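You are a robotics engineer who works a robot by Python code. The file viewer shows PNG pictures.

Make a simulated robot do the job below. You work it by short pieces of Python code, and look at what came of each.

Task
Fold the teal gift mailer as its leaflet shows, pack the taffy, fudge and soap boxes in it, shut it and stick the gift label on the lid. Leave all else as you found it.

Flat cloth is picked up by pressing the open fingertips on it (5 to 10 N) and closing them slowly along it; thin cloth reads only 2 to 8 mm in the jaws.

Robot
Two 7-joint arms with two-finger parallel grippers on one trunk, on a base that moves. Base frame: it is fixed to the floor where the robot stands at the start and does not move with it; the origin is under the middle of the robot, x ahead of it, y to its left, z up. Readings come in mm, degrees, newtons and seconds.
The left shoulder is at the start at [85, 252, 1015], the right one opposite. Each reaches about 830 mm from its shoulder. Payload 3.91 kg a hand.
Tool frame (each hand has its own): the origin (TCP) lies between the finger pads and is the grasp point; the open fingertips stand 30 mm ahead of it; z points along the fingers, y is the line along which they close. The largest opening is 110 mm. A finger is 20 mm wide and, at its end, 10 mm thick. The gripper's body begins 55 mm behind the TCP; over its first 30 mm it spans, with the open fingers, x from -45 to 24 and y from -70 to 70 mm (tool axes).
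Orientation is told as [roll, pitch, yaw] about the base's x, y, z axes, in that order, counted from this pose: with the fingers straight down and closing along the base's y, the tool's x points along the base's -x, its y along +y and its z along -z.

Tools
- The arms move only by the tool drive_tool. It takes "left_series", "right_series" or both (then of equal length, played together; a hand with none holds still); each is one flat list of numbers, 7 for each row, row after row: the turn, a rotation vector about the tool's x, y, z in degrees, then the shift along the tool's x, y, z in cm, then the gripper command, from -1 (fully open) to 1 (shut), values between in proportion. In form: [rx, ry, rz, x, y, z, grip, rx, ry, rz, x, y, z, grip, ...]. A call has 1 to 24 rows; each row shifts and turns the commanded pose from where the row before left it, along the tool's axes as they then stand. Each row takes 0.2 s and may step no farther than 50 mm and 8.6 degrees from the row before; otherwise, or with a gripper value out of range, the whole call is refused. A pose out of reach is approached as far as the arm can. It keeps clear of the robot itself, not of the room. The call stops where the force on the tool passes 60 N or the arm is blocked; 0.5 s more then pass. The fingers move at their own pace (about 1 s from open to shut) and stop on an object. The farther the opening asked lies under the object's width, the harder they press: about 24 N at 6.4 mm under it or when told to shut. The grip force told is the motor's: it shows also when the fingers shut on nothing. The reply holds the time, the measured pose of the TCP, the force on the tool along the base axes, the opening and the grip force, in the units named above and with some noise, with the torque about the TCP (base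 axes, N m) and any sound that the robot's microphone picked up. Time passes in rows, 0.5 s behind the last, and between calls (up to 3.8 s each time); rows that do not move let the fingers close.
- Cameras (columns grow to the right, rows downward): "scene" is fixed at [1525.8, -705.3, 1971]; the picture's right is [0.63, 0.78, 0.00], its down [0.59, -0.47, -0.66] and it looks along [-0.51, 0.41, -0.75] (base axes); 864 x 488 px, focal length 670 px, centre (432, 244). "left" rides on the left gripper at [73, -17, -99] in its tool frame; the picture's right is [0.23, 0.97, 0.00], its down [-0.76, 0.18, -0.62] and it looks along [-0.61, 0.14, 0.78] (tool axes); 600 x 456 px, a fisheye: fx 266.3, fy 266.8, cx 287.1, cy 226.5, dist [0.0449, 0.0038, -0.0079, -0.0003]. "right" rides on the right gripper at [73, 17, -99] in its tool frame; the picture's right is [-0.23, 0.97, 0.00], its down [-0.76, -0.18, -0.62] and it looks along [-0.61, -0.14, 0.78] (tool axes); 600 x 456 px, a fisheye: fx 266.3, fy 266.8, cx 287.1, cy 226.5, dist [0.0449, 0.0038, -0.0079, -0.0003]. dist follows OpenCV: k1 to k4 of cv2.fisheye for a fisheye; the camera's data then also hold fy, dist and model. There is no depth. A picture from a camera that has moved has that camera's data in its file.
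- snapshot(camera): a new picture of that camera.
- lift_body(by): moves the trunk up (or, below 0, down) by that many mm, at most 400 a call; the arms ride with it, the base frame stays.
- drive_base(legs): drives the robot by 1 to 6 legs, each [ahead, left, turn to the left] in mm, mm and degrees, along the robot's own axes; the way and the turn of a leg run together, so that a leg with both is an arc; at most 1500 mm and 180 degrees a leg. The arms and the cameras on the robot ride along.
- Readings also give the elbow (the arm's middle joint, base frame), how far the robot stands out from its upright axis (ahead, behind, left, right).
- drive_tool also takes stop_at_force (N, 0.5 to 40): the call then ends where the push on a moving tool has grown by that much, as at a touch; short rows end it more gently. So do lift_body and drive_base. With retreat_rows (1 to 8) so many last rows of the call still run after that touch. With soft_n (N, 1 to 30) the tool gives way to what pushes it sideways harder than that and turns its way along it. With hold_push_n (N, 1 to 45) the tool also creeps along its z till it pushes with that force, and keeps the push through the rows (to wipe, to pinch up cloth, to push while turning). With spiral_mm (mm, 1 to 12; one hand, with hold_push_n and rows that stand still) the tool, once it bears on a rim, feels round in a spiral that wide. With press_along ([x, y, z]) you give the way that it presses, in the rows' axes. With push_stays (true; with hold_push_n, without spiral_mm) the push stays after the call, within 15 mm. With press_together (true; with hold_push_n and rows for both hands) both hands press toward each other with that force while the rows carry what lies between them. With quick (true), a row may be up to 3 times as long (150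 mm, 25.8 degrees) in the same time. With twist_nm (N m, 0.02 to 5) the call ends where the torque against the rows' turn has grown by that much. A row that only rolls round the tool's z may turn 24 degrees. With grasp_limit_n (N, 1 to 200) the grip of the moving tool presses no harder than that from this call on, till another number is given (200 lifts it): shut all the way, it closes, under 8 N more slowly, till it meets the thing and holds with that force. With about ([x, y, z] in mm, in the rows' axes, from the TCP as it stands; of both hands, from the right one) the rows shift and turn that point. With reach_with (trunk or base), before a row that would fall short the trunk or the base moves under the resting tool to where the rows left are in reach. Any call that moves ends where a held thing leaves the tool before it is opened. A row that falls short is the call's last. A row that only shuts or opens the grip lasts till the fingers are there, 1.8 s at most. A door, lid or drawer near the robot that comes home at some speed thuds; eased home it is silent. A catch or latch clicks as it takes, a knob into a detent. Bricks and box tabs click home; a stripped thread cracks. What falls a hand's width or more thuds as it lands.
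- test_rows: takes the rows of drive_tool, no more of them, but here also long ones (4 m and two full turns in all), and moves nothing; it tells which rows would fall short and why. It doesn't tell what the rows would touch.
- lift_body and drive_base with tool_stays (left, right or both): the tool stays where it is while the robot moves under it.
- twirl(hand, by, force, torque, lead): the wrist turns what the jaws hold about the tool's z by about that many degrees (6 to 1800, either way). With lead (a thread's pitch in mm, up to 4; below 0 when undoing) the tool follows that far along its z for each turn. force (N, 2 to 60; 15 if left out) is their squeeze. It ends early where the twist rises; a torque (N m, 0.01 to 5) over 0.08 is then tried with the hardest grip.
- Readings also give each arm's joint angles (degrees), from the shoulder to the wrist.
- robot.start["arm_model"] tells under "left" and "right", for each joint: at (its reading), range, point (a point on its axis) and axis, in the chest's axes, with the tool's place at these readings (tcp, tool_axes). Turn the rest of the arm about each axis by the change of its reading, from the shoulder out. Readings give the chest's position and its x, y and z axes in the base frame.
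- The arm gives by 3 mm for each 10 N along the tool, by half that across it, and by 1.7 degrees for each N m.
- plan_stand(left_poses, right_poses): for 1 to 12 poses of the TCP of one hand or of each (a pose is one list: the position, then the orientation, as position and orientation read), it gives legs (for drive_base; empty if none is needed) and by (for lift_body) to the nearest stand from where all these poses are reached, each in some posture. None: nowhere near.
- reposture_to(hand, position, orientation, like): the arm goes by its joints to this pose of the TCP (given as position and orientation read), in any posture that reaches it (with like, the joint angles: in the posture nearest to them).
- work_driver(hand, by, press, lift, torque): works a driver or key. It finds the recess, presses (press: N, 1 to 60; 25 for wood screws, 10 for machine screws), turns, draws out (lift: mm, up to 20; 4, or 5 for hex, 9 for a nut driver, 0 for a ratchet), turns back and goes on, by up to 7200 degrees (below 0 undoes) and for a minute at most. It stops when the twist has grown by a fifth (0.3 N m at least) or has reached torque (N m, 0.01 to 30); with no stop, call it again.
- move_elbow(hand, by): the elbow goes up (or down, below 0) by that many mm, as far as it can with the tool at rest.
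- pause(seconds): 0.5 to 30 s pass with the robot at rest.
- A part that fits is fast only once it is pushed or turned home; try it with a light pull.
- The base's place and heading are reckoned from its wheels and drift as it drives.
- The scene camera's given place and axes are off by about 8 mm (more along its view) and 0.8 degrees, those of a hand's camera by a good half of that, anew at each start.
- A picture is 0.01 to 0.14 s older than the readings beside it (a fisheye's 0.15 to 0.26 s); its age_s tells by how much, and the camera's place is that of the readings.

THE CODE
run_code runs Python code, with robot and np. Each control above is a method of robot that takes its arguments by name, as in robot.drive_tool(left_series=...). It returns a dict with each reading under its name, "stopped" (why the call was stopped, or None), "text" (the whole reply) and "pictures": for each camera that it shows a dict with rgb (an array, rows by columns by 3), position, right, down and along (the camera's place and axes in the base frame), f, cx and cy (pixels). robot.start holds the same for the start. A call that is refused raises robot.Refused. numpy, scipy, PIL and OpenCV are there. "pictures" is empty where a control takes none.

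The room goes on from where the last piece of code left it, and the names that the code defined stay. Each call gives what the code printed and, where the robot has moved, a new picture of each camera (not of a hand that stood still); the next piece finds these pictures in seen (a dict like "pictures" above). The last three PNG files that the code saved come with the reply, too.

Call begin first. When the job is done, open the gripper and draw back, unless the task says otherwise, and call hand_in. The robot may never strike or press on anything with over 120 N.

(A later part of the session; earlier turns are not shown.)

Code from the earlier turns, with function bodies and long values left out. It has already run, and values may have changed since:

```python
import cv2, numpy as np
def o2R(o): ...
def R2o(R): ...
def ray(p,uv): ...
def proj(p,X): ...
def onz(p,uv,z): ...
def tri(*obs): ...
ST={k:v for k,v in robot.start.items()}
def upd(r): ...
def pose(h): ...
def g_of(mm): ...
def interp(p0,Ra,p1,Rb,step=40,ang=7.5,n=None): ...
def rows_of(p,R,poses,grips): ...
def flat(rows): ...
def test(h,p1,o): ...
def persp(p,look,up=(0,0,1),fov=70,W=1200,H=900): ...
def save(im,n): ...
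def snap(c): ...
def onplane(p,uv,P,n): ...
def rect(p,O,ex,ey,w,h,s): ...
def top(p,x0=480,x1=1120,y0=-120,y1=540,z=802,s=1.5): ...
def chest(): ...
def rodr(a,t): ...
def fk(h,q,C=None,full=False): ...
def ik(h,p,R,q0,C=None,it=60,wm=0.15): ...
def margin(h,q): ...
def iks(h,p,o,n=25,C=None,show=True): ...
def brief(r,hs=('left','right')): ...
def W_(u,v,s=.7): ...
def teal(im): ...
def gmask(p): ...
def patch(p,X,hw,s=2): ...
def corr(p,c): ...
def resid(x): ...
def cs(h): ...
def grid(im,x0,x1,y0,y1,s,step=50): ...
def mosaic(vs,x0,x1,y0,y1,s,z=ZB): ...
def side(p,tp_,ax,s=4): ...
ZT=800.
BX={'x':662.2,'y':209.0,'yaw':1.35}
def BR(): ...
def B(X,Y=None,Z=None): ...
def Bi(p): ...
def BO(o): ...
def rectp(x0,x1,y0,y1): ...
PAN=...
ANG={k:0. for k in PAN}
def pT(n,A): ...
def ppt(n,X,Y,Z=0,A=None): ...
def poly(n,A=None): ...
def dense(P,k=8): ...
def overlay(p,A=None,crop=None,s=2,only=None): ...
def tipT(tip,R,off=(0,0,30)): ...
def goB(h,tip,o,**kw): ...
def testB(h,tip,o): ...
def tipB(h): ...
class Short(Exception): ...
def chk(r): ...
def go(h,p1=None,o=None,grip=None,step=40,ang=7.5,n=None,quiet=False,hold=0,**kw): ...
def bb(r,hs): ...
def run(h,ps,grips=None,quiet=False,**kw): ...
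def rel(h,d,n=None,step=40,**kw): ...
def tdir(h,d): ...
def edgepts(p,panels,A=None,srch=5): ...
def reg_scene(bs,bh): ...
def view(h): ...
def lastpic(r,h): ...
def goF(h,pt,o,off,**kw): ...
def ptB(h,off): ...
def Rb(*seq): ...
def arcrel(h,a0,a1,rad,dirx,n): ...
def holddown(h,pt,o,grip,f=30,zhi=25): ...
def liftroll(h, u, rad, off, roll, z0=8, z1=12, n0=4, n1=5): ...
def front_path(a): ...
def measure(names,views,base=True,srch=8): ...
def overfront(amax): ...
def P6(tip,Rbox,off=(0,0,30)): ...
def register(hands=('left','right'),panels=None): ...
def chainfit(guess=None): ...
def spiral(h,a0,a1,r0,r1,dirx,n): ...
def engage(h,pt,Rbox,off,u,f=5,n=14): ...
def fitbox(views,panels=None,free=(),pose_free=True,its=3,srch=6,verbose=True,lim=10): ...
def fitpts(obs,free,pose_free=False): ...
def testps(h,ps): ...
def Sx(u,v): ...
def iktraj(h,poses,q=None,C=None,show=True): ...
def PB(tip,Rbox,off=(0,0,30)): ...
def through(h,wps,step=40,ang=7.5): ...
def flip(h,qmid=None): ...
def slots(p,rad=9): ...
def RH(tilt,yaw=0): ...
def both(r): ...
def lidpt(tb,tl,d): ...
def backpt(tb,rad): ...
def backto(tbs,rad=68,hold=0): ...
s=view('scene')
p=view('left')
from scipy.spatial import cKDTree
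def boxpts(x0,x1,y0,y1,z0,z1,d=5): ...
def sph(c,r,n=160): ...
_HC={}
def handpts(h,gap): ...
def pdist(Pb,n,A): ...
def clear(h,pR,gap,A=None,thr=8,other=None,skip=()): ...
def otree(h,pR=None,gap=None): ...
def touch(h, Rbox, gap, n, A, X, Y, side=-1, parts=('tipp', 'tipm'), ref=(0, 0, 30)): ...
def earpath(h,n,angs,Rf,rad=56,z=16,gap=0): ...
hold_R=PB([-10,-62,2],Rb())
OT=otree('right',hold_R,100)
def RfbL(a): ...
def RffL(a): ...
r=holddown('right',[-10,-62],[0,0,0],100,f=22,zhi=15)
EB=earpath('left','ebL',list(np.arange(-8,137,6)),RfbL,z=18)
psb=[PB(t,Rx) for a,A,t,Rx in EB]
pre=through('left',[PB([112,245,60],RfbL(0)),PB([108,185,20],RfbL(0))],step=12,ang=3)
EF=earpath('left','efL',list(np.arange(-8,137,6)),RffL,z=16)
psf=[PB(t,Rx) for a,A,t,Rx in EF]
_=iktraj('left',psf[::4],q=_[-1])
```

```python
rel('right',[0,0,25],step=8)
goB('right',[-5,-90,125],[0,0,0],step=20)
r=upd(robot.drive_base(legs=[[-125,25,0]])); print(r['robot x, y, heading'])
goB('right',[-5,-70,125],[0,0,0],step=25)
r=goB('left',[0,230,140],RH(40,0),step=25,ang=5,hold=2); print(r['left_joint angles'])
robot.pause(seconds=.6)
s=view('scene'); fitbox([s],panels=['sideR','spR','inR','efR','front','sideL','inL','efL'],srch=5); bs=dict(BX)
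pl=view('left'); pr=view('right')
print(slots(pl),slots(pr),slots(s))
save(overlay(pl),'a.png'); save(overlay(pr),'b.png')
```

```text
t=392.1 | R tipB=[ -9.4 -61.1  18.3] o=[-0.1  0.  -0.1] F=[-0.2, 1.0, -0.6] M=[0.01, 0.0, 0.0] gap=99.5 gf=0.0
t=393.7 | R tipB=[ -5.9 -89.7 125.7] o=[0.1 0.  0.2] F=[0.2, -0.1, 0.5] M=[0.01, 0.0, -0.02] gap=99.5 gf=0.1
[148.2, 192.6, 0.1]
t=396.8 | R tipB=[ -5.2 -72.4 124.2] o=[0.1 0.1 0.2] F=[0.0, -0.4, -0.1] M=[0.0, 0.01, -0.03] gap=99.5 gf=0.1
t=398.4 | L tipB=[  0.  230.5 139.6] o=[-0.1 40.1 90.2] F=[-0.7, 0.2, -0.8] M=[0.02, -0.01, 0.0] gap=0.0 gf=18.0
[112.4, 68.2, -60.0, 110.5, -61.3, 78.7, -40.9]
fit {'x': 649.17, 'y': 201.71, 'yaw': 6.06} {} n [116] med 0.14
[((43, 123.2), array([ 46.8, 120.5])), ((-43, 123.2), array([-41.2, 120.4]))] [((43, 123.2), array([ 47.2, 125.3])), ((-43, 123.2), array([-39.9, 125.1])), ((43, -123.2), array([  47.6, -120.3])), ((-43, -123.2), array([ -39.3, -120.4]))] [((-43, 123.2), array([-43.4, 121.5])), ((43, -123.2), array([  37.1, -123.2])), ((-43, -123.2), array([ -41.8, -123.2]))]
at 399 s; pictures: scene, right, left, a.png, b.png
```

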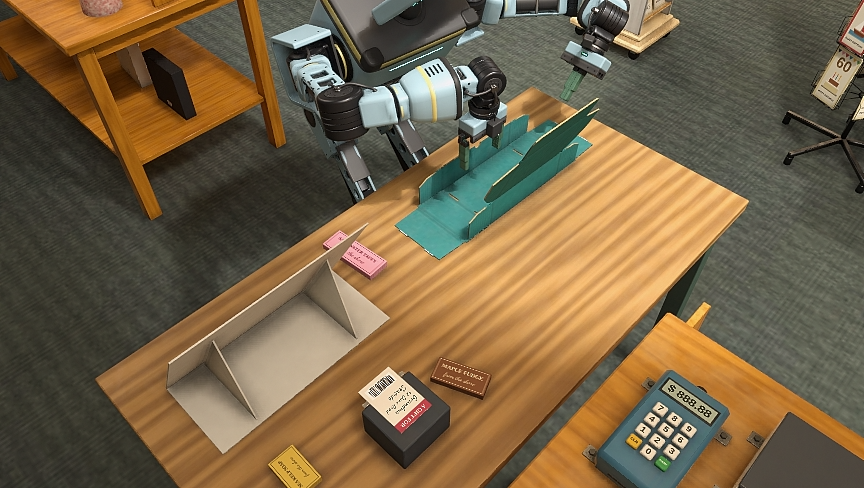

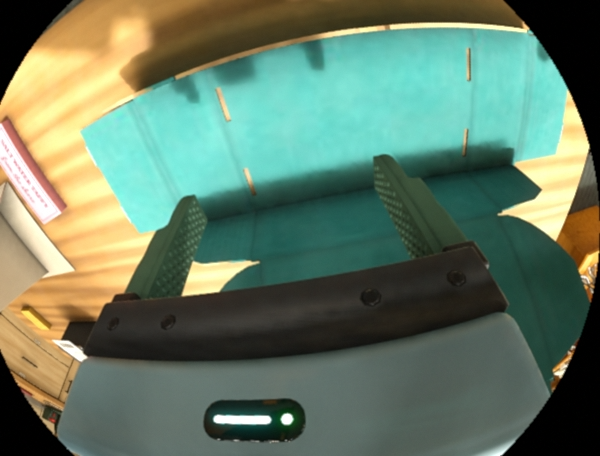

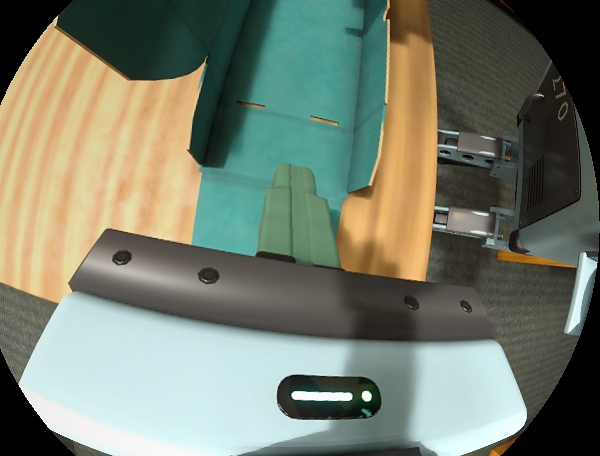

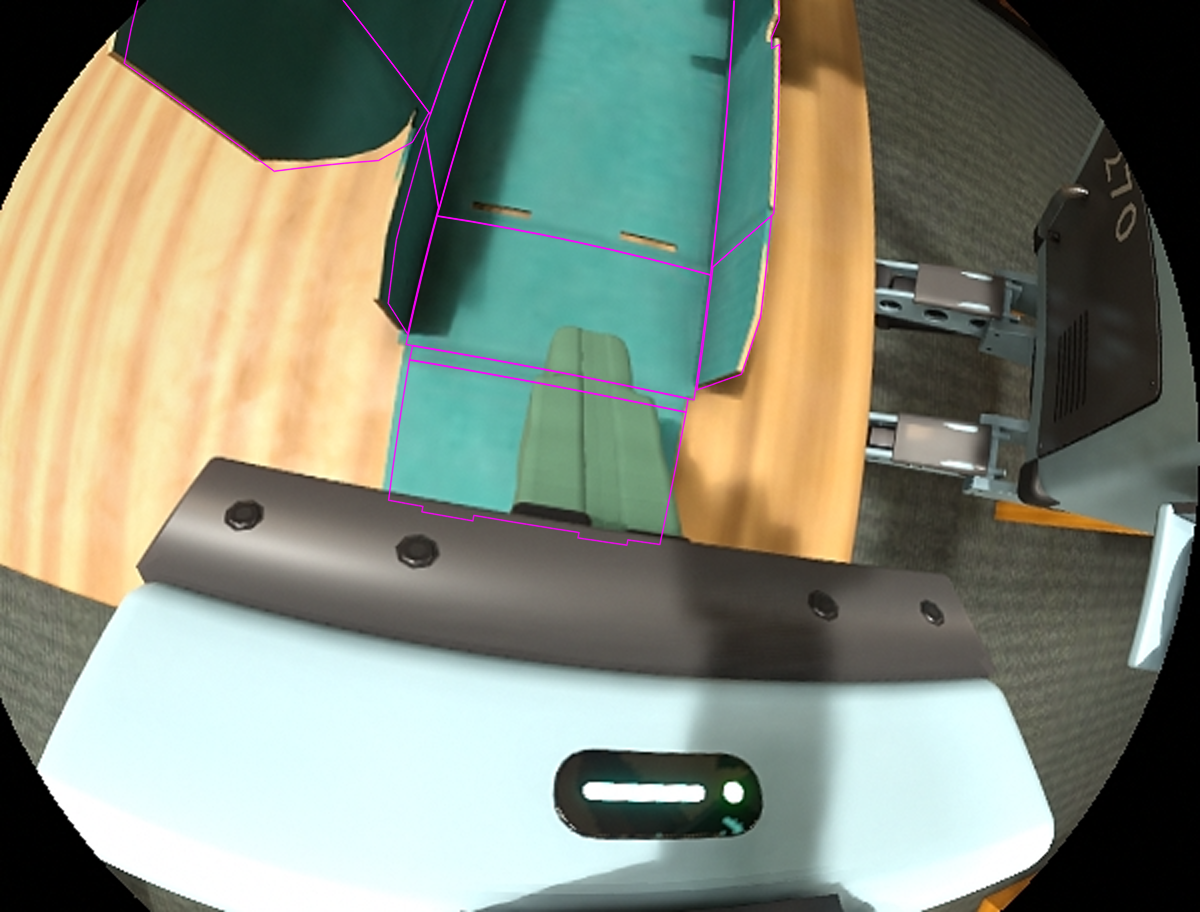

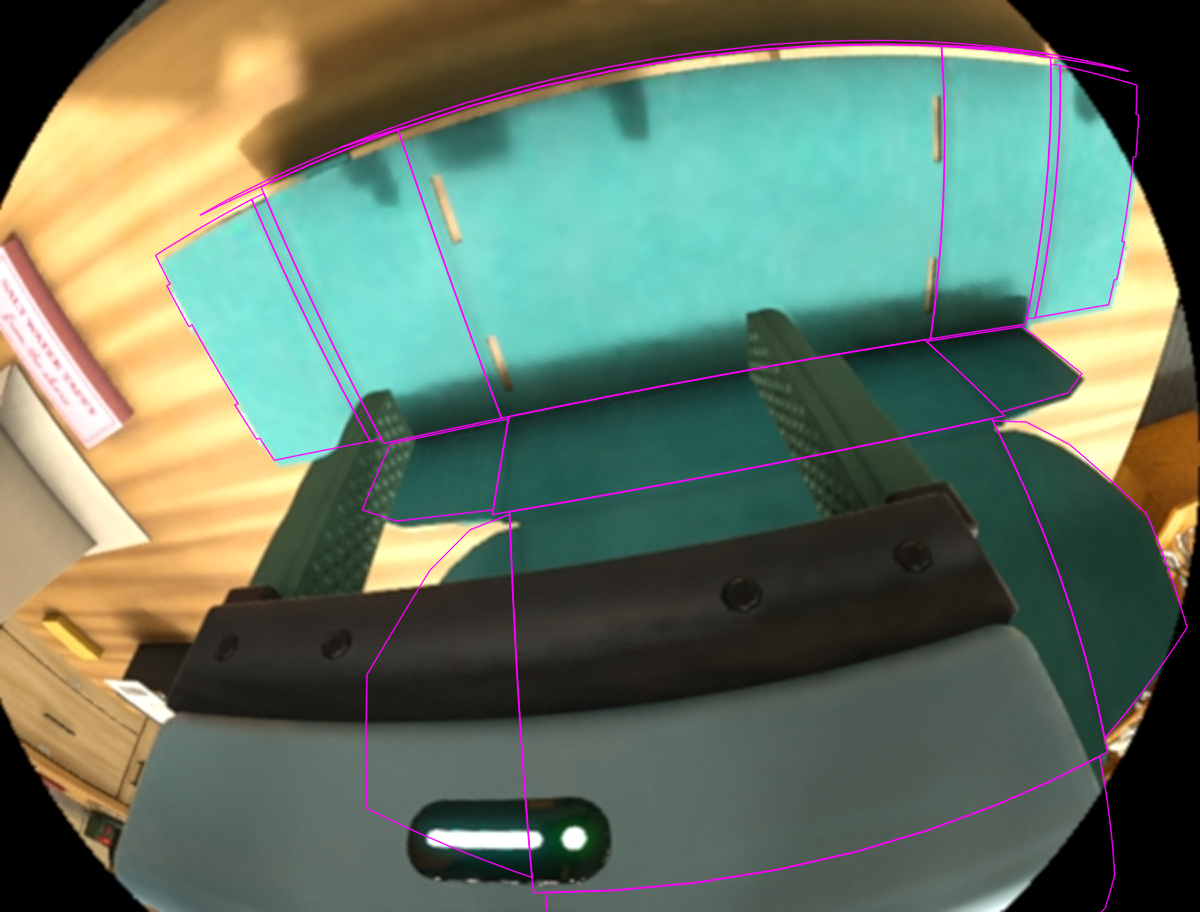

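```python
def shiftB(dX,dY,dyaw=0):
    b0=dict(BX); v=BR()@[dX,dY,0]; BX['x']+=float(v[0]);BX['y']+=float(v[1]);BX['yaw']+=dyaw; reg_scene(b0,BX)
shiftB(3.3,0.8)
r=holddown('right',[-10,-62],[0,0,0],100,f=22,zhi=20); print(r['right_joint angles'])
EB=earpath('left','ebL',list(np.arange(-8,137,4)),RfbL,z=18)
psb=[PB(t,Rx) for a,A,t,Rx in EB]
pre=through('left',[PB([60,265,110],RfbL(0)),PB([112,245,60],RfbL(0)),PB([108,185,20],RfbL(0))],step=14,ang=3)
print(testps('left',pre+psb))
r=run('left',pre,quiet=True); both(r)
r=run('left',psb[:15],quiet=True); both(r)
A=dict(ANG);A['ebL']=EB[14][0]; save(overlay(view('left'),A),'a.png')
```

```text
t=404.1 | R tipB=[ -8.6 -62.4   2.3] o=[ 0.  -0.2 -0.2] F=[-1.0, -2.9, 22.3] M=[-0.19, 0.11, 0.05] gap=99.5 gf=0.1
[133.2, 20.6, -100.0, 98.0, 96.7, -81.9, 70.6]
every row is in reach
t=408.9 | L tipB=[108.6 187.3  17.6] o=[-0.2 47.8 89.7] F=[0.3, 0.0, 0.1] M=[-0.01, -0.02, -0.01] gap=0.0 gf=17.9 | R tipB=[ -8.6 -62.3   2.3] o=[ 0.  -0.2 -0.2] F=[-2.0, -2.5, 22.0] M=[-0.17, 0.07, 0.06] gap=99.5 gf=0.1
   chest [212.1, 190.1, 1029.5] elbows [443.0, 688.5, 940.0] [550.8, -150.2, 1062.3]
t=412.3 | L tipB=[ 48.7 172.6  18.9] o=[-19.2  30.4  56.6] F=[1.6, -0.4, 1.2] M=[0.03, 0.0, 0.01] gap=0.0 gf=17.3 | R tipB=[ -8.6 -62.3   2.2] o=[ 0.  -0.2 -0.2] F=[-0.9, -3.1, 23.0] M=[-0.17, 0.11, 0.02] gap=99.5 gf=0.0
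   chest [212.1, 190.1, 1029.5] elbows [434.1, 701.3, 955.6] [550.8, -150.2, 1062.3]
at 412 s; pictures: scene, right, left, a.png
```

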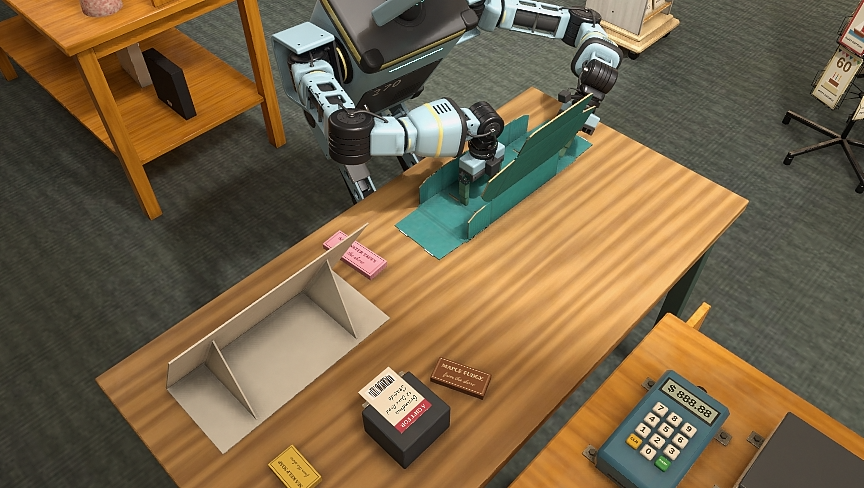

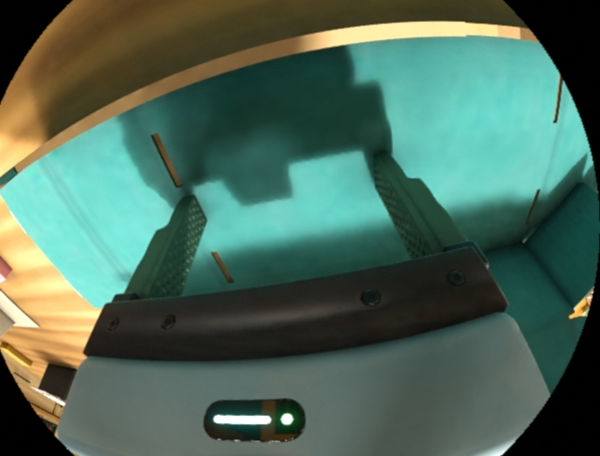

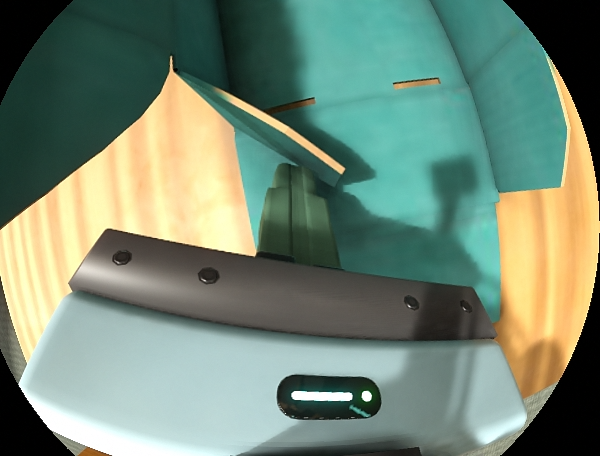

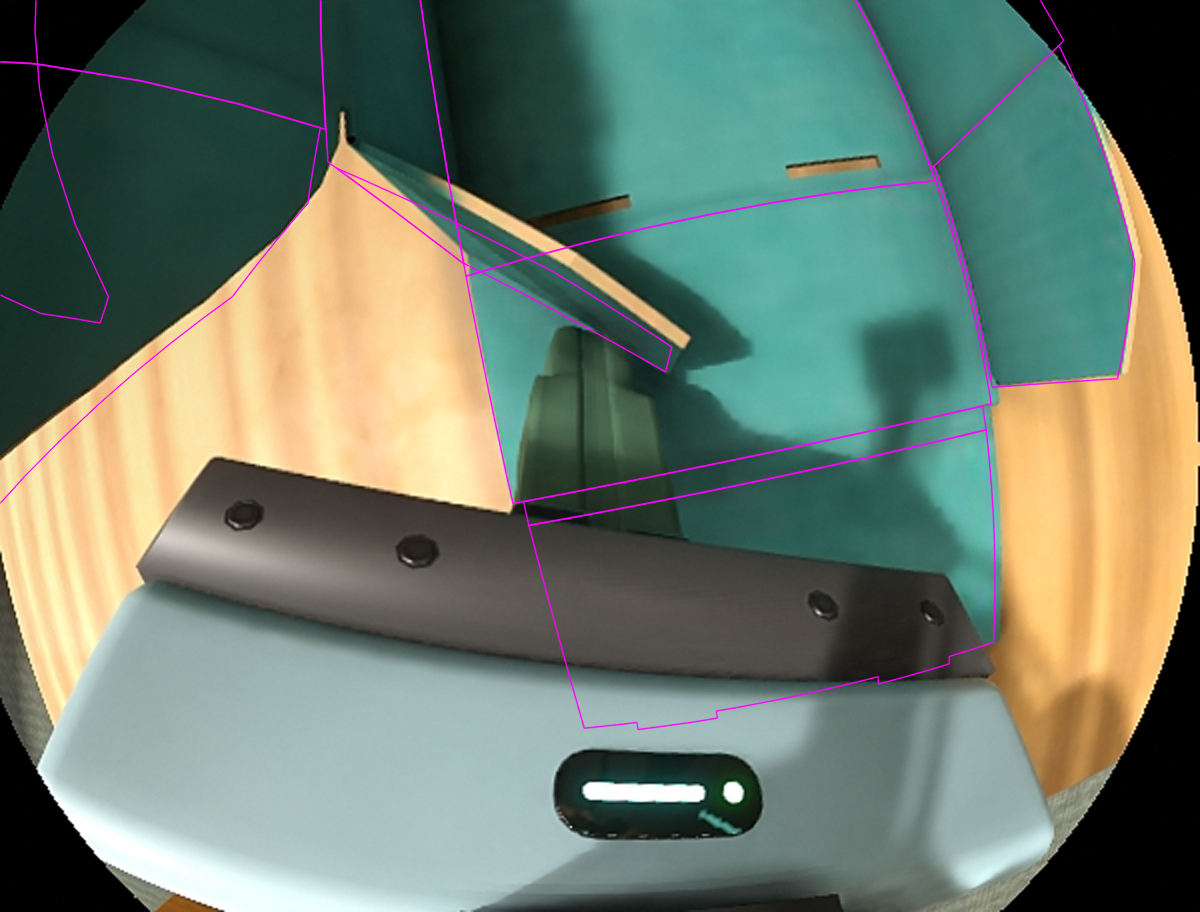

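```python
r=run('left',psb[15:]+psb[-1:]*2,quiet=True); both(r)
A=dict(ANG);A['ebL']=136; save(overlay(view('left'),A),'a.png')
r=run('left',psb[-3:17:-2]+psb[18:19]*2,quiet=True); both(r)
A['ebL']=94; p=view('left'); save(overlay(p,A),'b.png')
```

```text
t=417.2 | L tipB=[32.4 95.8 18.3] o=[-13.8  -5.5   9.8] F=[-0.3, 1.5, 0.1] M=[0.02, 0.01, 0.03] gap=0.0 gf=17.8 | R tipB=[ -8.6 -62.3   2.3] o=[ 0.  -0.2 -0.1] F=[-1.3, -2.9, 23.4] M=[-0.18, 0.07, -0.01] gap=99.5 gf=0.1
   chest [212.0, 190.2, 1029.5] elbows [508.1, 621.0, 979.5] [550.8, -150.2, 1062.3]
Traceback (most recent call last):
  File "code83", line 4, in <module>
    r=run('left',psb[-3:17:-2]+psb[18:19]*2,quiet=True); both(r)
  File "code27", line 25, in run
    r=upd(robot.drive_tool(**{h+'_series':flat(rows[i:i+24])},**kw)); chk(r)
          ~~~~~~~~~~~~~~~~^^^^^^^^^^^^^^^^^^^^^^^^^^^^^^^^^^^^^^^^^
Refused: row 7 steps farther than a row can; nothing moved
at 417 s; pictures: scene, left, a.png
```

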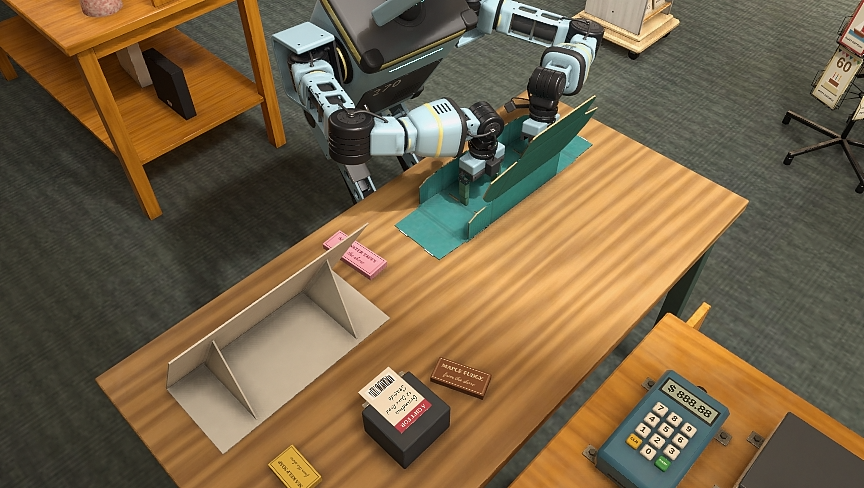

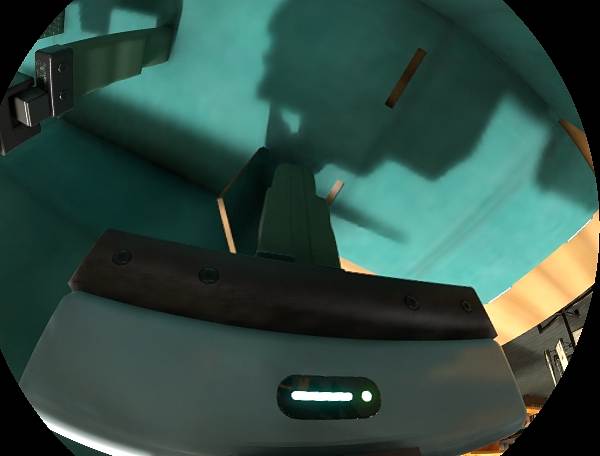

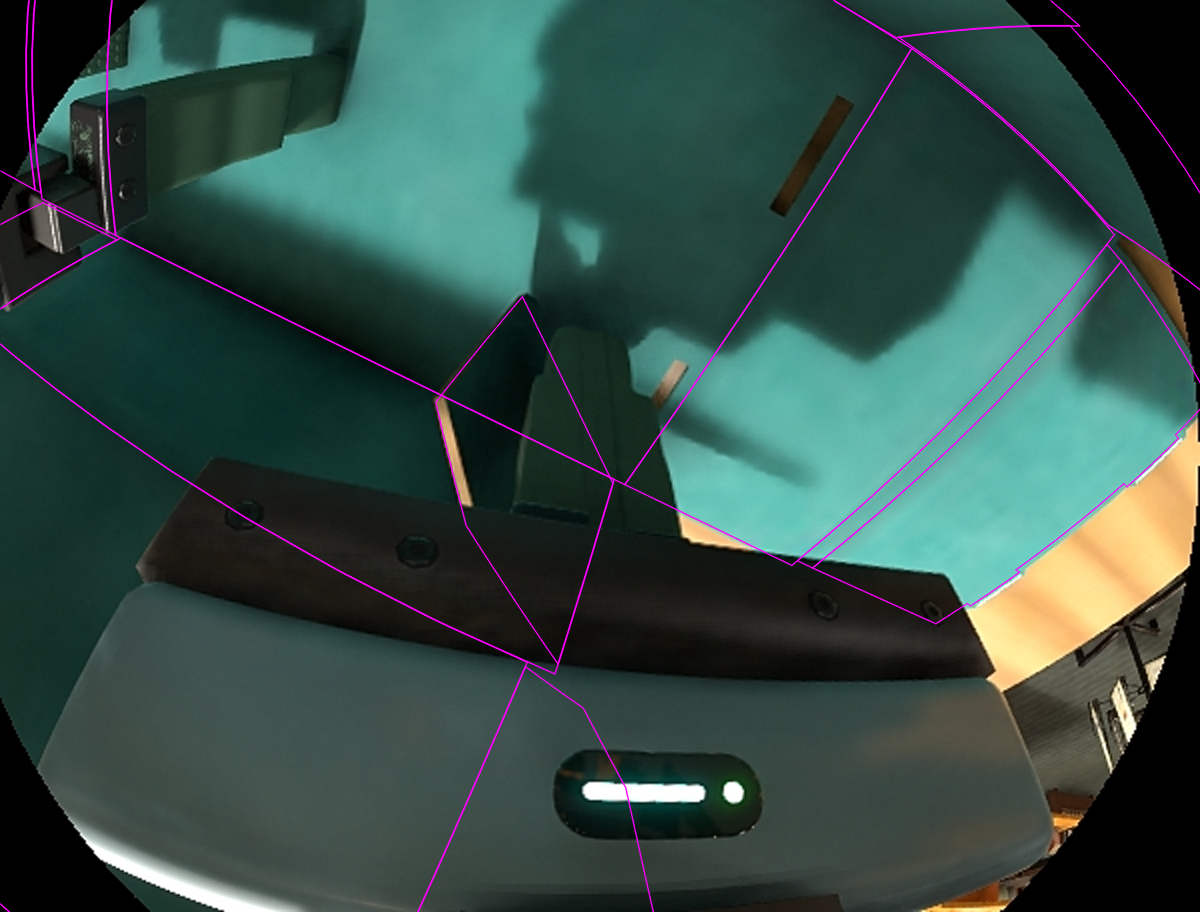

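```python
r=run('left',through('left',psb[-3:17:-2],step=10,ang=6)+psb[18:19]*2,quiet=True); both(r)
A['ebL']=94; p=view('left'); save(overlay(p,A),'b.png')
```

```text
t=420.3 | L tipB=[ 36.9 161.9  18.1] o=[-22.8  18.6  41.5] F=[0.0, -0.4, 0.3] M=[-0.01, 0.0, -0.02] gap=0.0 gf=18.5 | R tipB=[ -8.6 -62.3   2.3] o=[ 0.  -0.2 -0.1] F=[-1.7, -2.9, 22.4] M=[-0.17, 0.08, 0.09] gap=99.5 gf=0.1
   chest [212.1, 190.6, 1029.5] elbows [442.4, 691.3, 959.9] [550.8, -150.2, 1062.3]
at 420 s; pictures: scene, left, b.png
```

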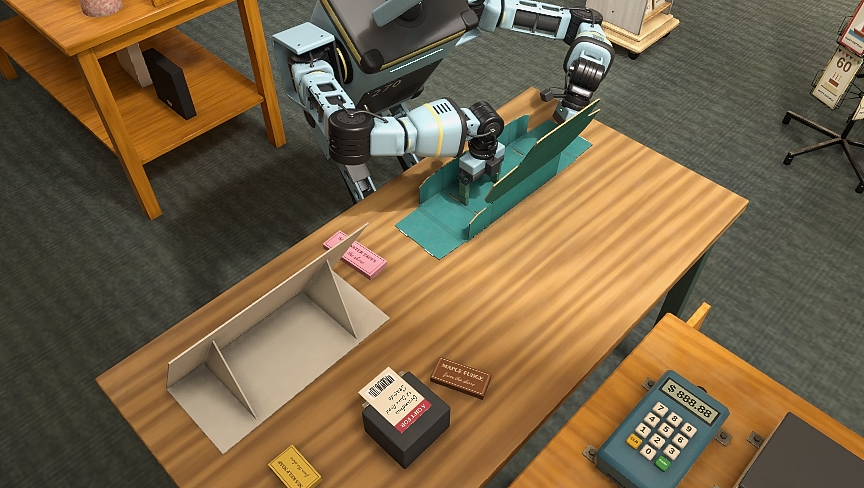

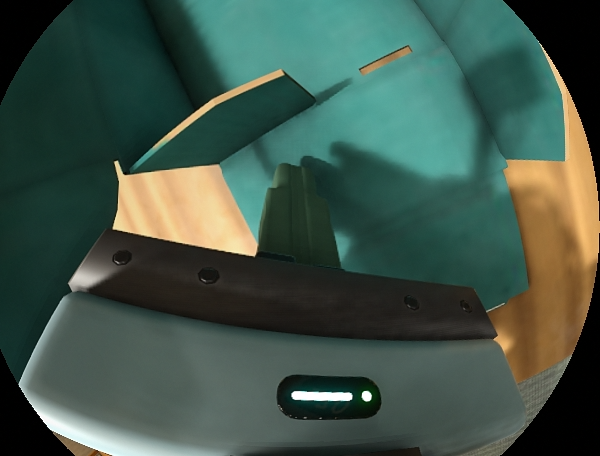

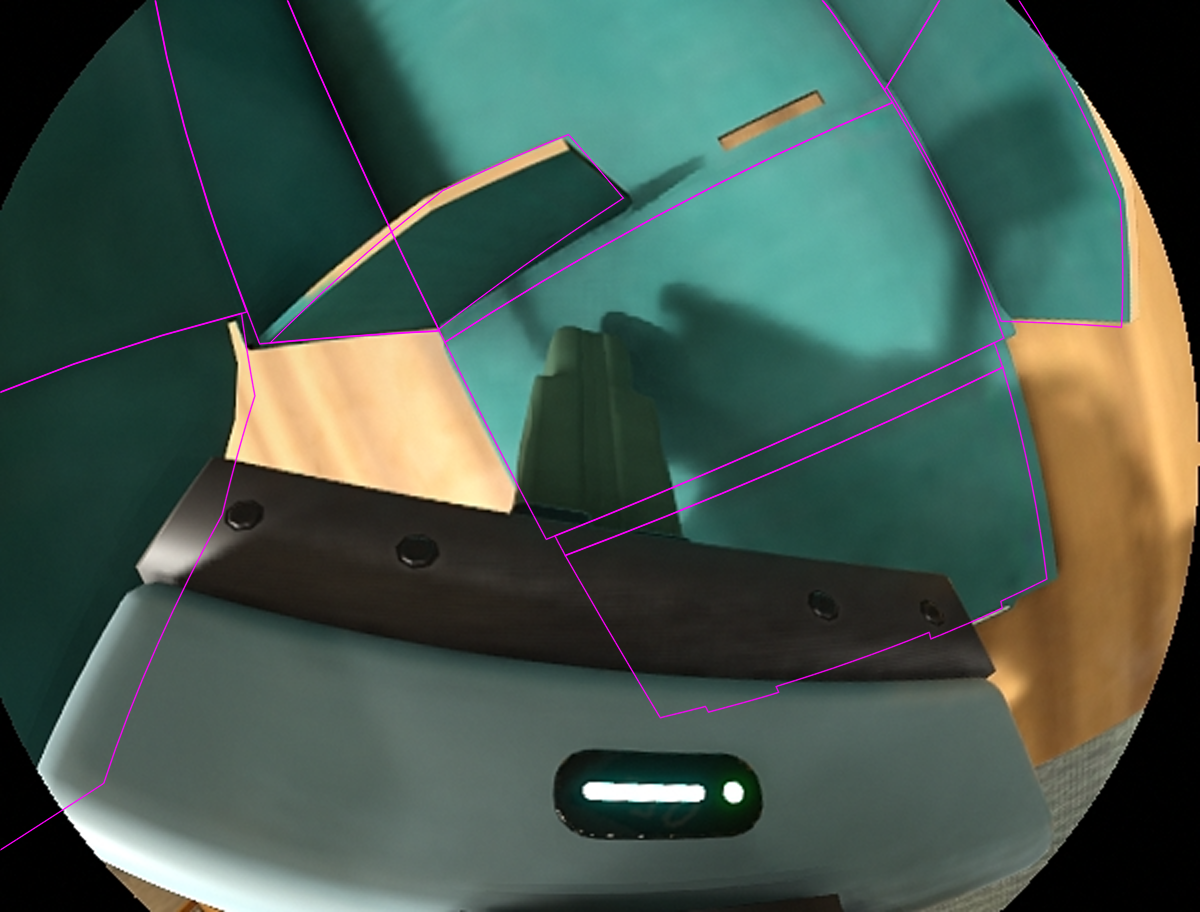

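```python
ANG['ebL']=93
def chkpath(h,ps,gap,thr=5,other=None,skip=(),every=2,A=None):
    worst={}
    for pR in ps[::every]+ps[-1:]:
        for part,n,d in clear(h,pR,gap,A=A,thr=thr,other=other,skip=skip): worst[(part,n)]=min(d,worst.get((part,n),99))
    return worst
EF=earpath('left','efL',list(np.arange(-8,137,4)),RffL,z=16); psf=[PB(t,Rx) for a,A,t,Rx in EF]
pre=through('left',[PB([10,230,35],RffL(0)),PB([-112,232,30],RffL(0)),PB([-108,182,17],RffL(0))],step=16,ang=4)
print(chkpath('left',pre,0,other=otree('right'))); print(testps('left',pre+psf))
print([clear('left',PB(t,Rx),0,A,other=otree('right')) for a,A,t,Rx in EF[-1:]])
r=run('left',pre,quiet=True); both(r)
r=run('left',psf+psf[-1:]*2,quiet=True); both(r)
A=dict(ANG);A['efL']=136; save(overlay(view('left'),A),'a.png')
r=run('left',through('left',psf[-3:17:-2],step=10,ang=6)+psf[18:19]*2,quiet=True); both(r)
A['efL']=93; p=view('left'); save(overlay(p,A),'b.png')
```

```text
{}
every row is in reach
[[('tipp', 'efL', 5), ('tipm', 'efL', 0), ('fingm', 'efL', 3)]]
t=425.1 | L tipB=[-107.5  182.1   15.6] o=[-17.5   2.9   9.6] F=[0.8, -0.6, 0.4] M=[0.01, 0.01, 0.03] gap=0.0 gf=17.5 | R tipB=[ -8.6 -62.2   2.3] o=[ 0.  -0.2 -0.1] F=[-1.2, -3.6, 21.9] M=[-0.13, 0.1, 0.04] gap=99.4 gf=0.0
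   chest [212.0, 190.5, 1029.9] elbows [407.6, 721.4, 974.9] [550.8, -150.2, 1062.3]
t=434.0 | L tipB=[-34.   96.4  18.2] o=[-17.8   3.2   9.4] F=[-0.4, 1.3, 0.6] M=[0.08, -0.02, -0.03] gap=0.0 gf=18.0 | R tipB=[ -8.5 -62.2   2.3] o=[ 0.  -0.2 -0.2] F=[-0.5, -3.2, 22.2] M=[-0.17, 0.07, 0.01] gap=99.4 gf=0.1
   chest [212.4, 190.5, 1032.2] elbows [486.6, 644.7, 965.4] [551.1, -149.9, 1063.6]
t=436.3 | L tipB=[-35.6 161.9  15.4] o=[-17.9   3.    9.4] F=[0.1, -0.6, 0.2] M=[-0.03, -0.01, -0.02] gap=0.0 gf=17.8 | R tipB=[ -8.5 -62.2   2.3] o=[ 0.  -0.2 -0.2] F=[-1.9, -2.0, 21.7] M=[-0.2, 0.09, 0.05] gap=99.4 gf=0.1
   chest [212.2, 190.1, 1029.8] elbows [444.6, 691.1, 971.3] [549.7, -147.0, 1059.4]
at 436 s; pictures: scene, left, a.png, b.png
```

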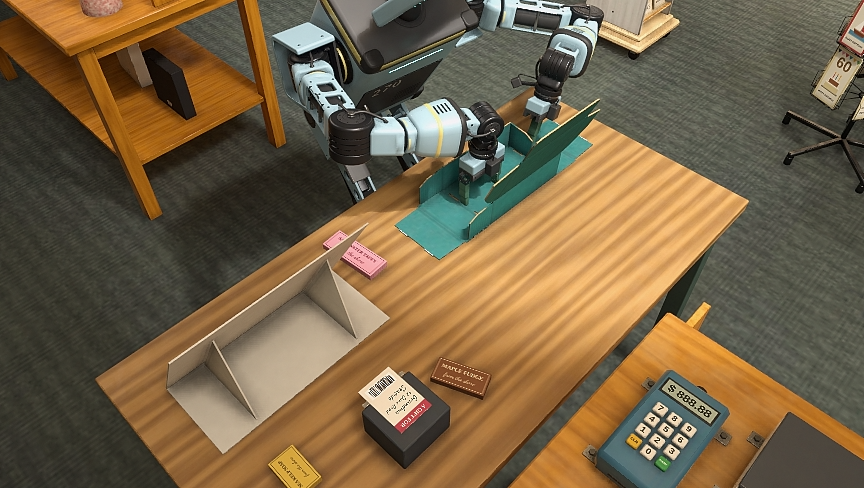

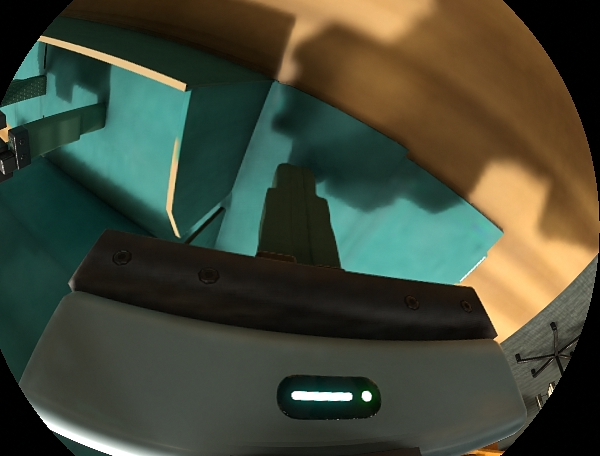

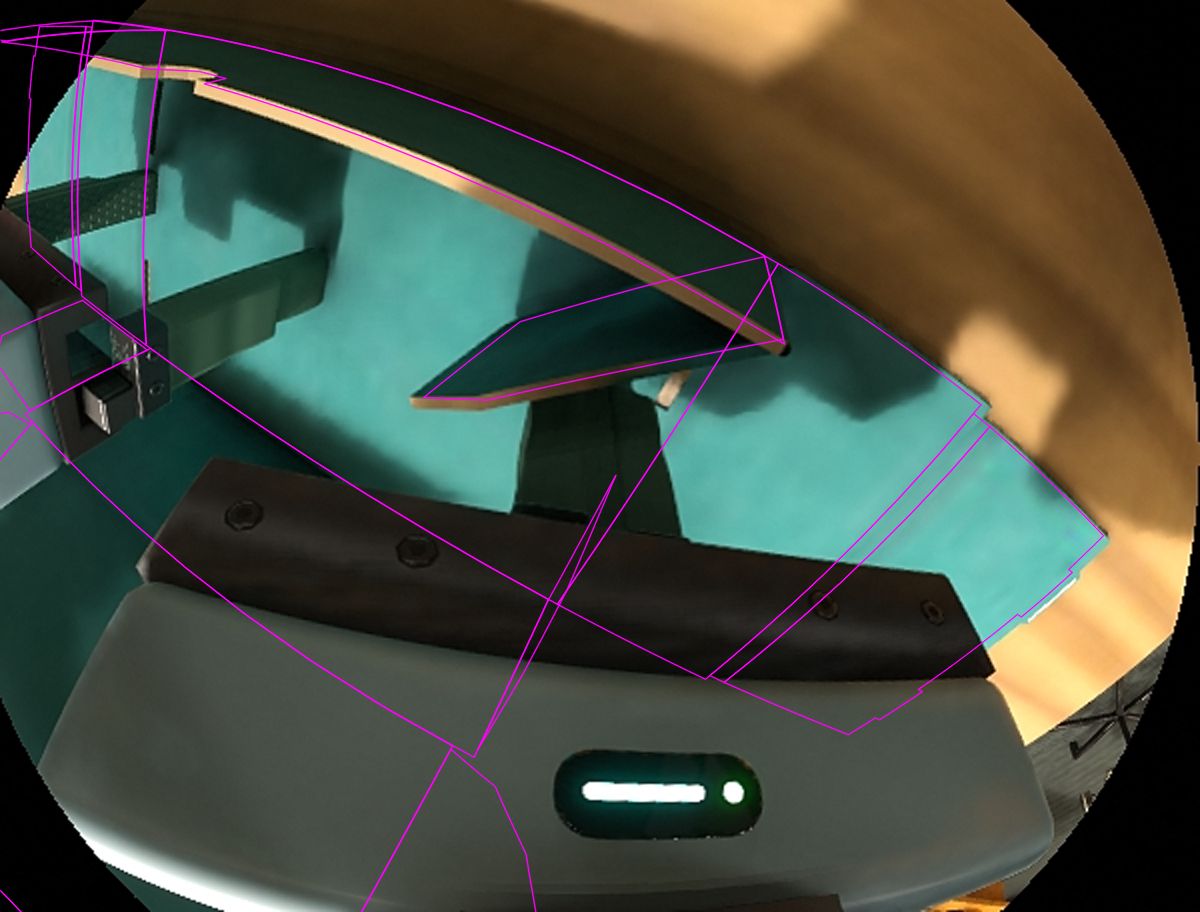

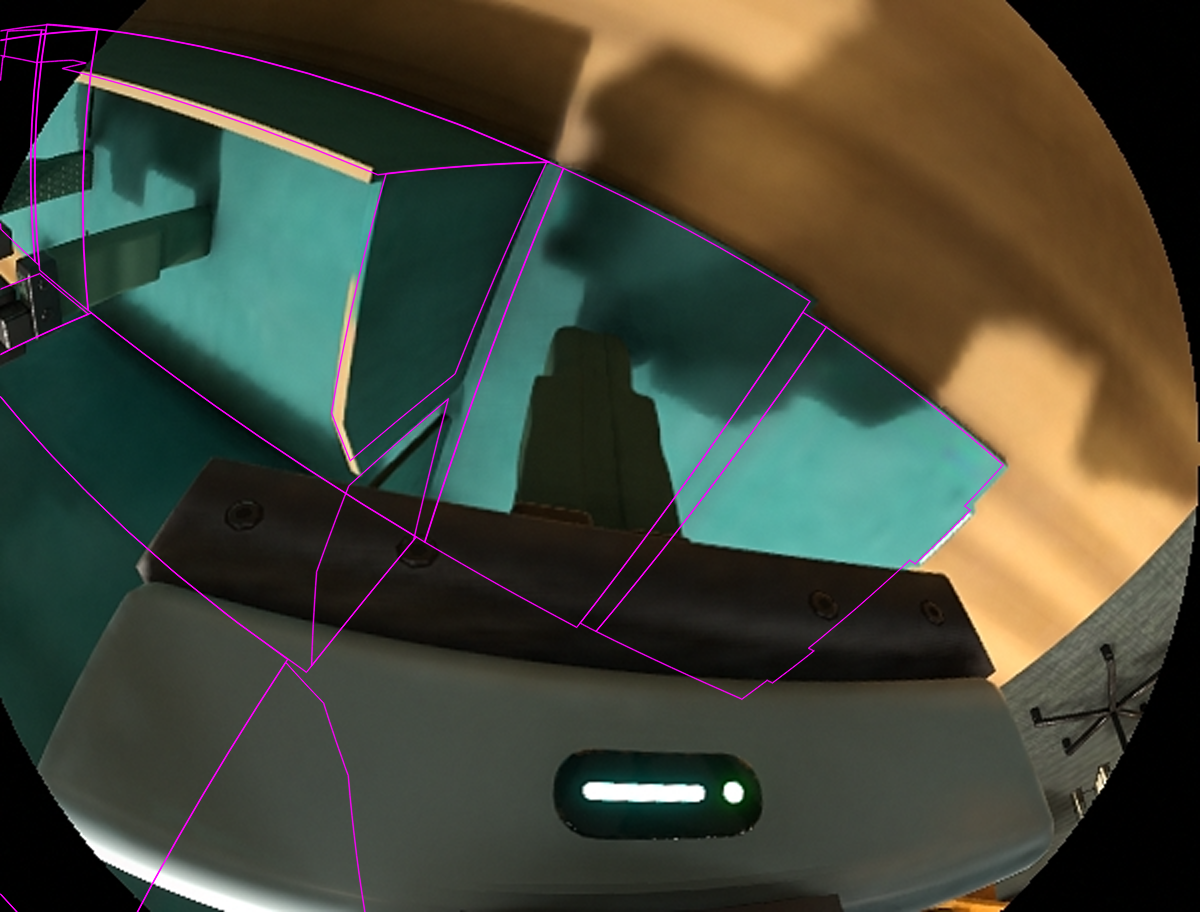

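```python
ANG['efL']=93
goB('left',[-20,175,105],RffL(0),step=20)
rel('right',[0,0,25],step=8)
goB('right',[-5,-70,110],[0,0,0],step=20)
MIR=np.diag([1.,-1,1])
def mir(R): return MIR@R@MIR
RfbR=lambda a: mir(RfbL(a)); RffR=lambda a: mir(RffL(a))
r=run('right',through('right',[PB([-5,-170,125],Rb(('z',-20),('x',15))),PB([40,-265,110],RfbR(0))],step=25,ang=6),grips=1.0); print(r['right_joint angles'],r['right_elbow'])
goB('left',[-10,55,110],[0,0,0],grip=90,step=25)
r=holddown('left',[-10,55],[0,0,0],90,f=22,zhi=20); print(r['left_joint angles'])
s=view('scene'); ANG['efR']=0; fitbox([s],panels=['sideR','spR','inR','sideL','inL'],srch=5)
EB=earpath('right','ebR',list(np.arange(-8,137,4)),RfbR,z=18); psb=[PB(t,Rx) for a,A,t,Rx in EB]
pre=through('right',[PB([112,-245,60],RfbR(0)),PB([108,-185,20],RfbR(0))],step=14,ang=3)
print(chkpath('right',pre,0,other=otree('left'))); print(testps('right',pre+psb))
print([clear('right',PB(t,Rx),0,A,other=otree('left')) for a,A,t,Rx in EB[-1:]])
save(overlay(s,crop=(370,20,720,320),s=3),'b.png')
```

```text
t=437.8 | L tipB=[-20.9 172.9 104.9] o=[-17.8   3.    9.5] F=[-0.9, -0.5, 0.7] M=[0.0, 0.04, 0.02] gap=0.0 gf=18.1
t=438.8 | R tipB=[ -9.8 -63.6  17.6] o=[ 0.2 -0.2 -0.1] F=[-0.6, 0.2, 0.2] M=[0.05, 0.02, 0.02] gap=99.5 gf=0.0
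t=440.3 | R tipB=[ -4.6 -68.7 110.2] o=[-0.2  0.1 -0.2] F=[0.0, -0.4, 0.9] M=[0.01, -0.01, -0.01] gap=99.5 gf=0.0
t=444.2 | R tipB=[  40.3 -264.7  111.2] o=[ -0.  48. -90.] F=[-0.2, 0.0, -0.8] M=[0.0, 0.03, -0.02] gap=0.1 gf=18.7
[128.0, 54.9, -88.5, 78.7, 136.9, -79.9, 105.6] [444.5, -311.9, 1033.5]
t=446.5 | L tipB=[-10.6  55.1 109.7] o=[ 0.4  0.1 -0.2] F=[-0.5, -0.1, 0.0] M=[0.04, 0.05, 0.0] gap=90.0 gf=0.0
t=451.8 | L tipB=[-8.9 54.8  3. ] o=[ 0.  -0.4  0.3] F=[-0.5, 3.3, 22.7] M=[0.14, 0.09, 0.03] gap=90.0 gf=0.0
[123.9, 24.0, -88.0, 102.3, -90.7, 91.8, -95.5]
fit {'x': 652.9, 'y': 203.25, 'yaw': 6.11} {} n [63] med 0.14
{}
every row is in reach
[[('tipp', 'ebR', 0), ('fingp', 'ebR', 2), ('tipm', 'ebR', 8)]]
at 452 s; pictures: scene, right, left, b.png
```

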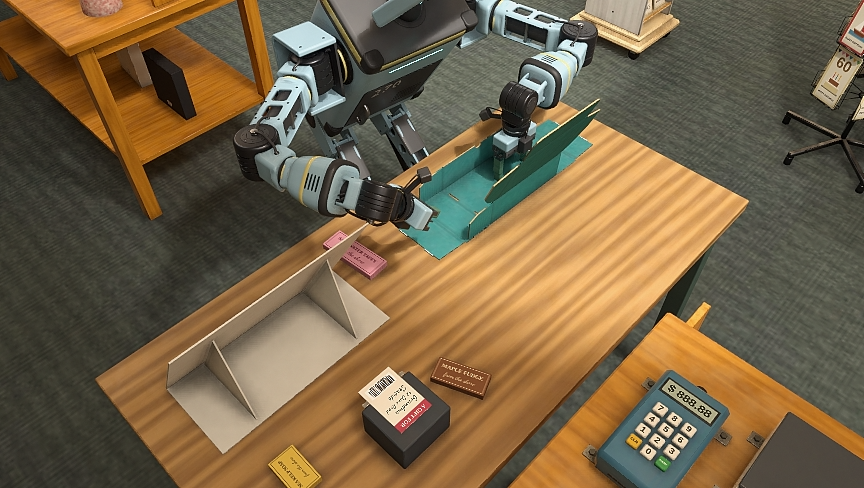

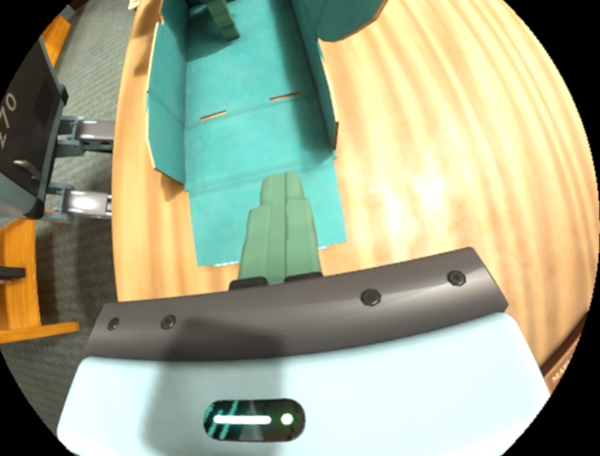

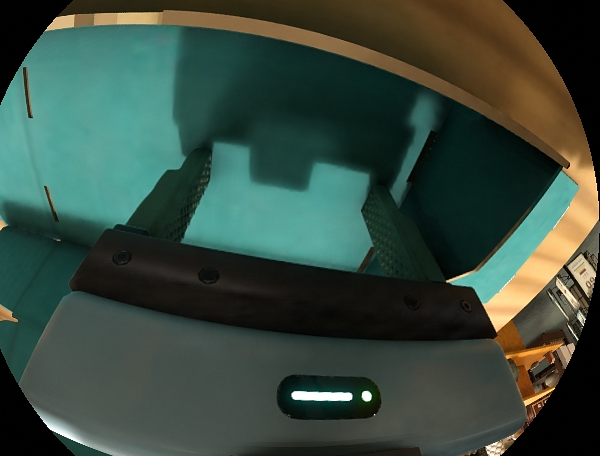

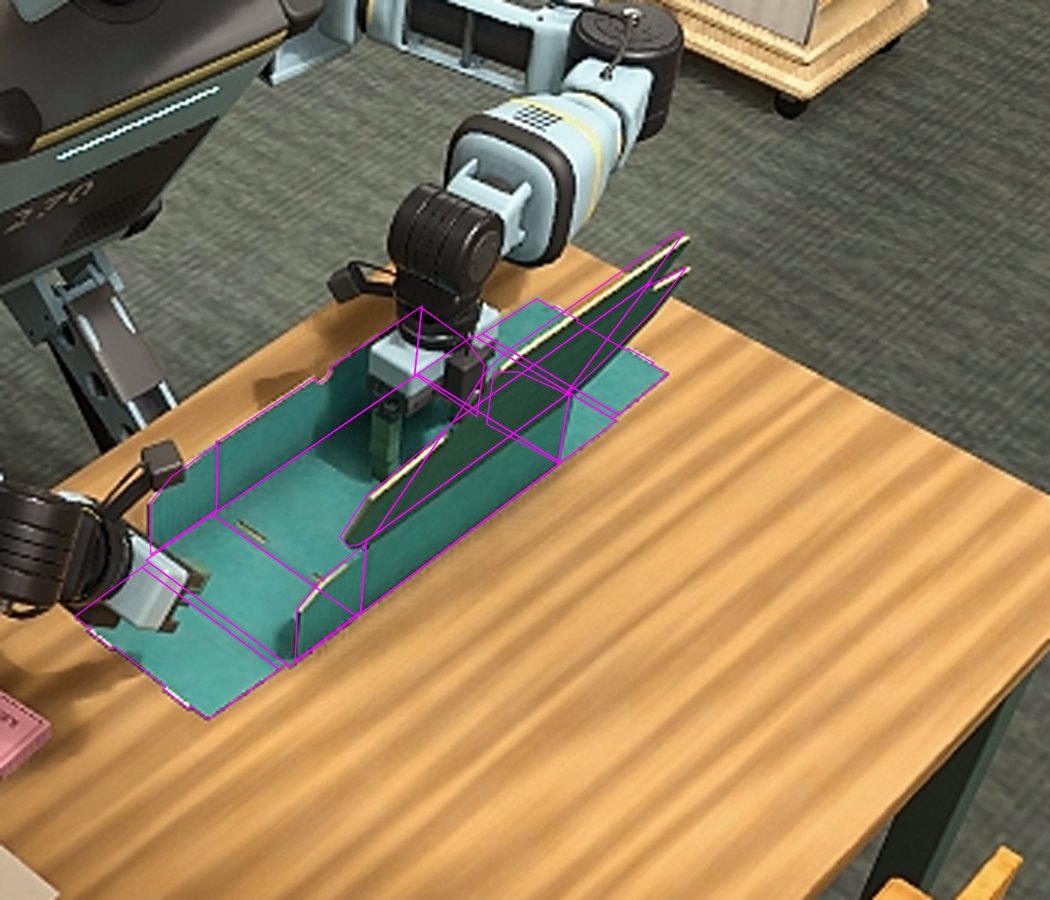

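```python
sa=onz(s,(167,388),801); sb=onz(s,(223,453),801); sc=onz(s,(390,318),801); sd=sa+sc-sb
def online(p,uv,P,n): 
    o,d=ray(p,uv); return o+d*((P-o)@n)/(d@n)
ey_s=(sc-sb)/np.linalg.norm(sc-sb)
st_l=online(s,(367,223),sd,ey_s); st_r=online(s,(169,363),sa,ey_s); print(sa,sb,sc,sd,st_l,st_r)
u_,v_=np.meshgrid(np.linspace(0,1,45),np.linspace(0,1,32))
STAND=((sa+(sd-sa)*u_[...,None])*(1-v_[...,None])+(st_r+(st_l-st_r)*u_[...,None])*v_[...,None]).reshape(-1,3)
STREE=cKDTree(STAND)
def armpts(h,q):
    p,R,pts,_=fk(h,q,full=True); sh,el,wr=pts[1],pts[3],pts[5]
    P=[(el+(wr-el)*t,np.interp(t,[0,.15,.4,.75,1],[70,55,62,65,60])) for t in np.linspace(0,1,9)]+[(sh+(el-sh)*t,50) for t in(.4,.7)]
    return np.array([x for x,_ in P]),np.array([r for _,r in P])
def armchk(h,ps,every=2,A=None):
    qs=iktraj(h,ps[::every]+ps[-1:],show=False); m={'stand':999,'table':999,'box':999}
    for q in qs:
        P,r_=armpts(h,q); m['stand']=min(m['stand'],(STREE.query(P)[0]-r_).min()); m['table']=min(m['table'],(P[:,2]-r_-ZT).min())
        T=cKDTree(np.vstack([B(dense(poly(n,A),12)) for n in PAN])); m['box']=min(m['box'],(T.query(P)[0]-r_).min())
    m['margin']=min(margin(h,q) for q in qs)
    return {k:round(v) for k,v in m.items()}
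print(armchk('right',[pose('right')]),armchk('right',pre),armchk('right',psb))
def RfbR(a): return mir(Rb(('z',np.interp(a,[0,30,100],[90,80,10])),('x',-np.interp(a,[0,25,90,140],[44,43,18,12])),('y',np.interp(a,[0,40,120],[0,0,-8]))))
EB=earpath('right','ebR',list(np.arange(-8,137,4)),RfbR,z=18); psb=[PB(t,Rx) for a,A,t,Rx in EB]
pre=through('right',[PB([35,-222,70],RfbR(0)),PB([35,-222,22],RfbR(0)),PB([108,-222,20],RfbR(0)),PB([108,-185,20],RfbR(0))],step=14,ang=3)
print(chkpath('right',pre,0,other=otree('left')),armchk('right',pre),armchk('right',psb),testps('right',pre+psb))
for a,A,t,Rx in EB[::3]: print(a,[x for x in clear('right',PB(t,Rx),0,A) if x[1]!='ebR' or x[0] in('body','cam')],end=' ')
```

```text
[ 687.5 -708.6  801. ] [ 878.2 -683.2  801. ] [ 823.1 -264.4  801. ] [ 632.3 -289.8  801. ] [ 778.3 -270.6 1063.8] [ 840.  -688.5 1069.6]
{'stand': 4, 'table': 119, 'box': 202, 'margin': 28} {'stand': 0, 'table': 57, 'box': 100, 'margin': 24} {'stand': 48, 'table': 57, 'box': 60, 'margin': 33}
{} {'stand': 12, 'table': 68, 'box': 90, 'margin': 29} {'stand': 55, 'table': 65, 'box': 60, 'margin': 33} every row is in reach
-8 [('cam', 'wingR', 5)] 4 [] 16 [] 28 [] 40 [] 52 [] 64 [] 76 [] 88 [] 100 [] 112 [] 124 [] 136 []
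at 452 s; pictures: scene
```

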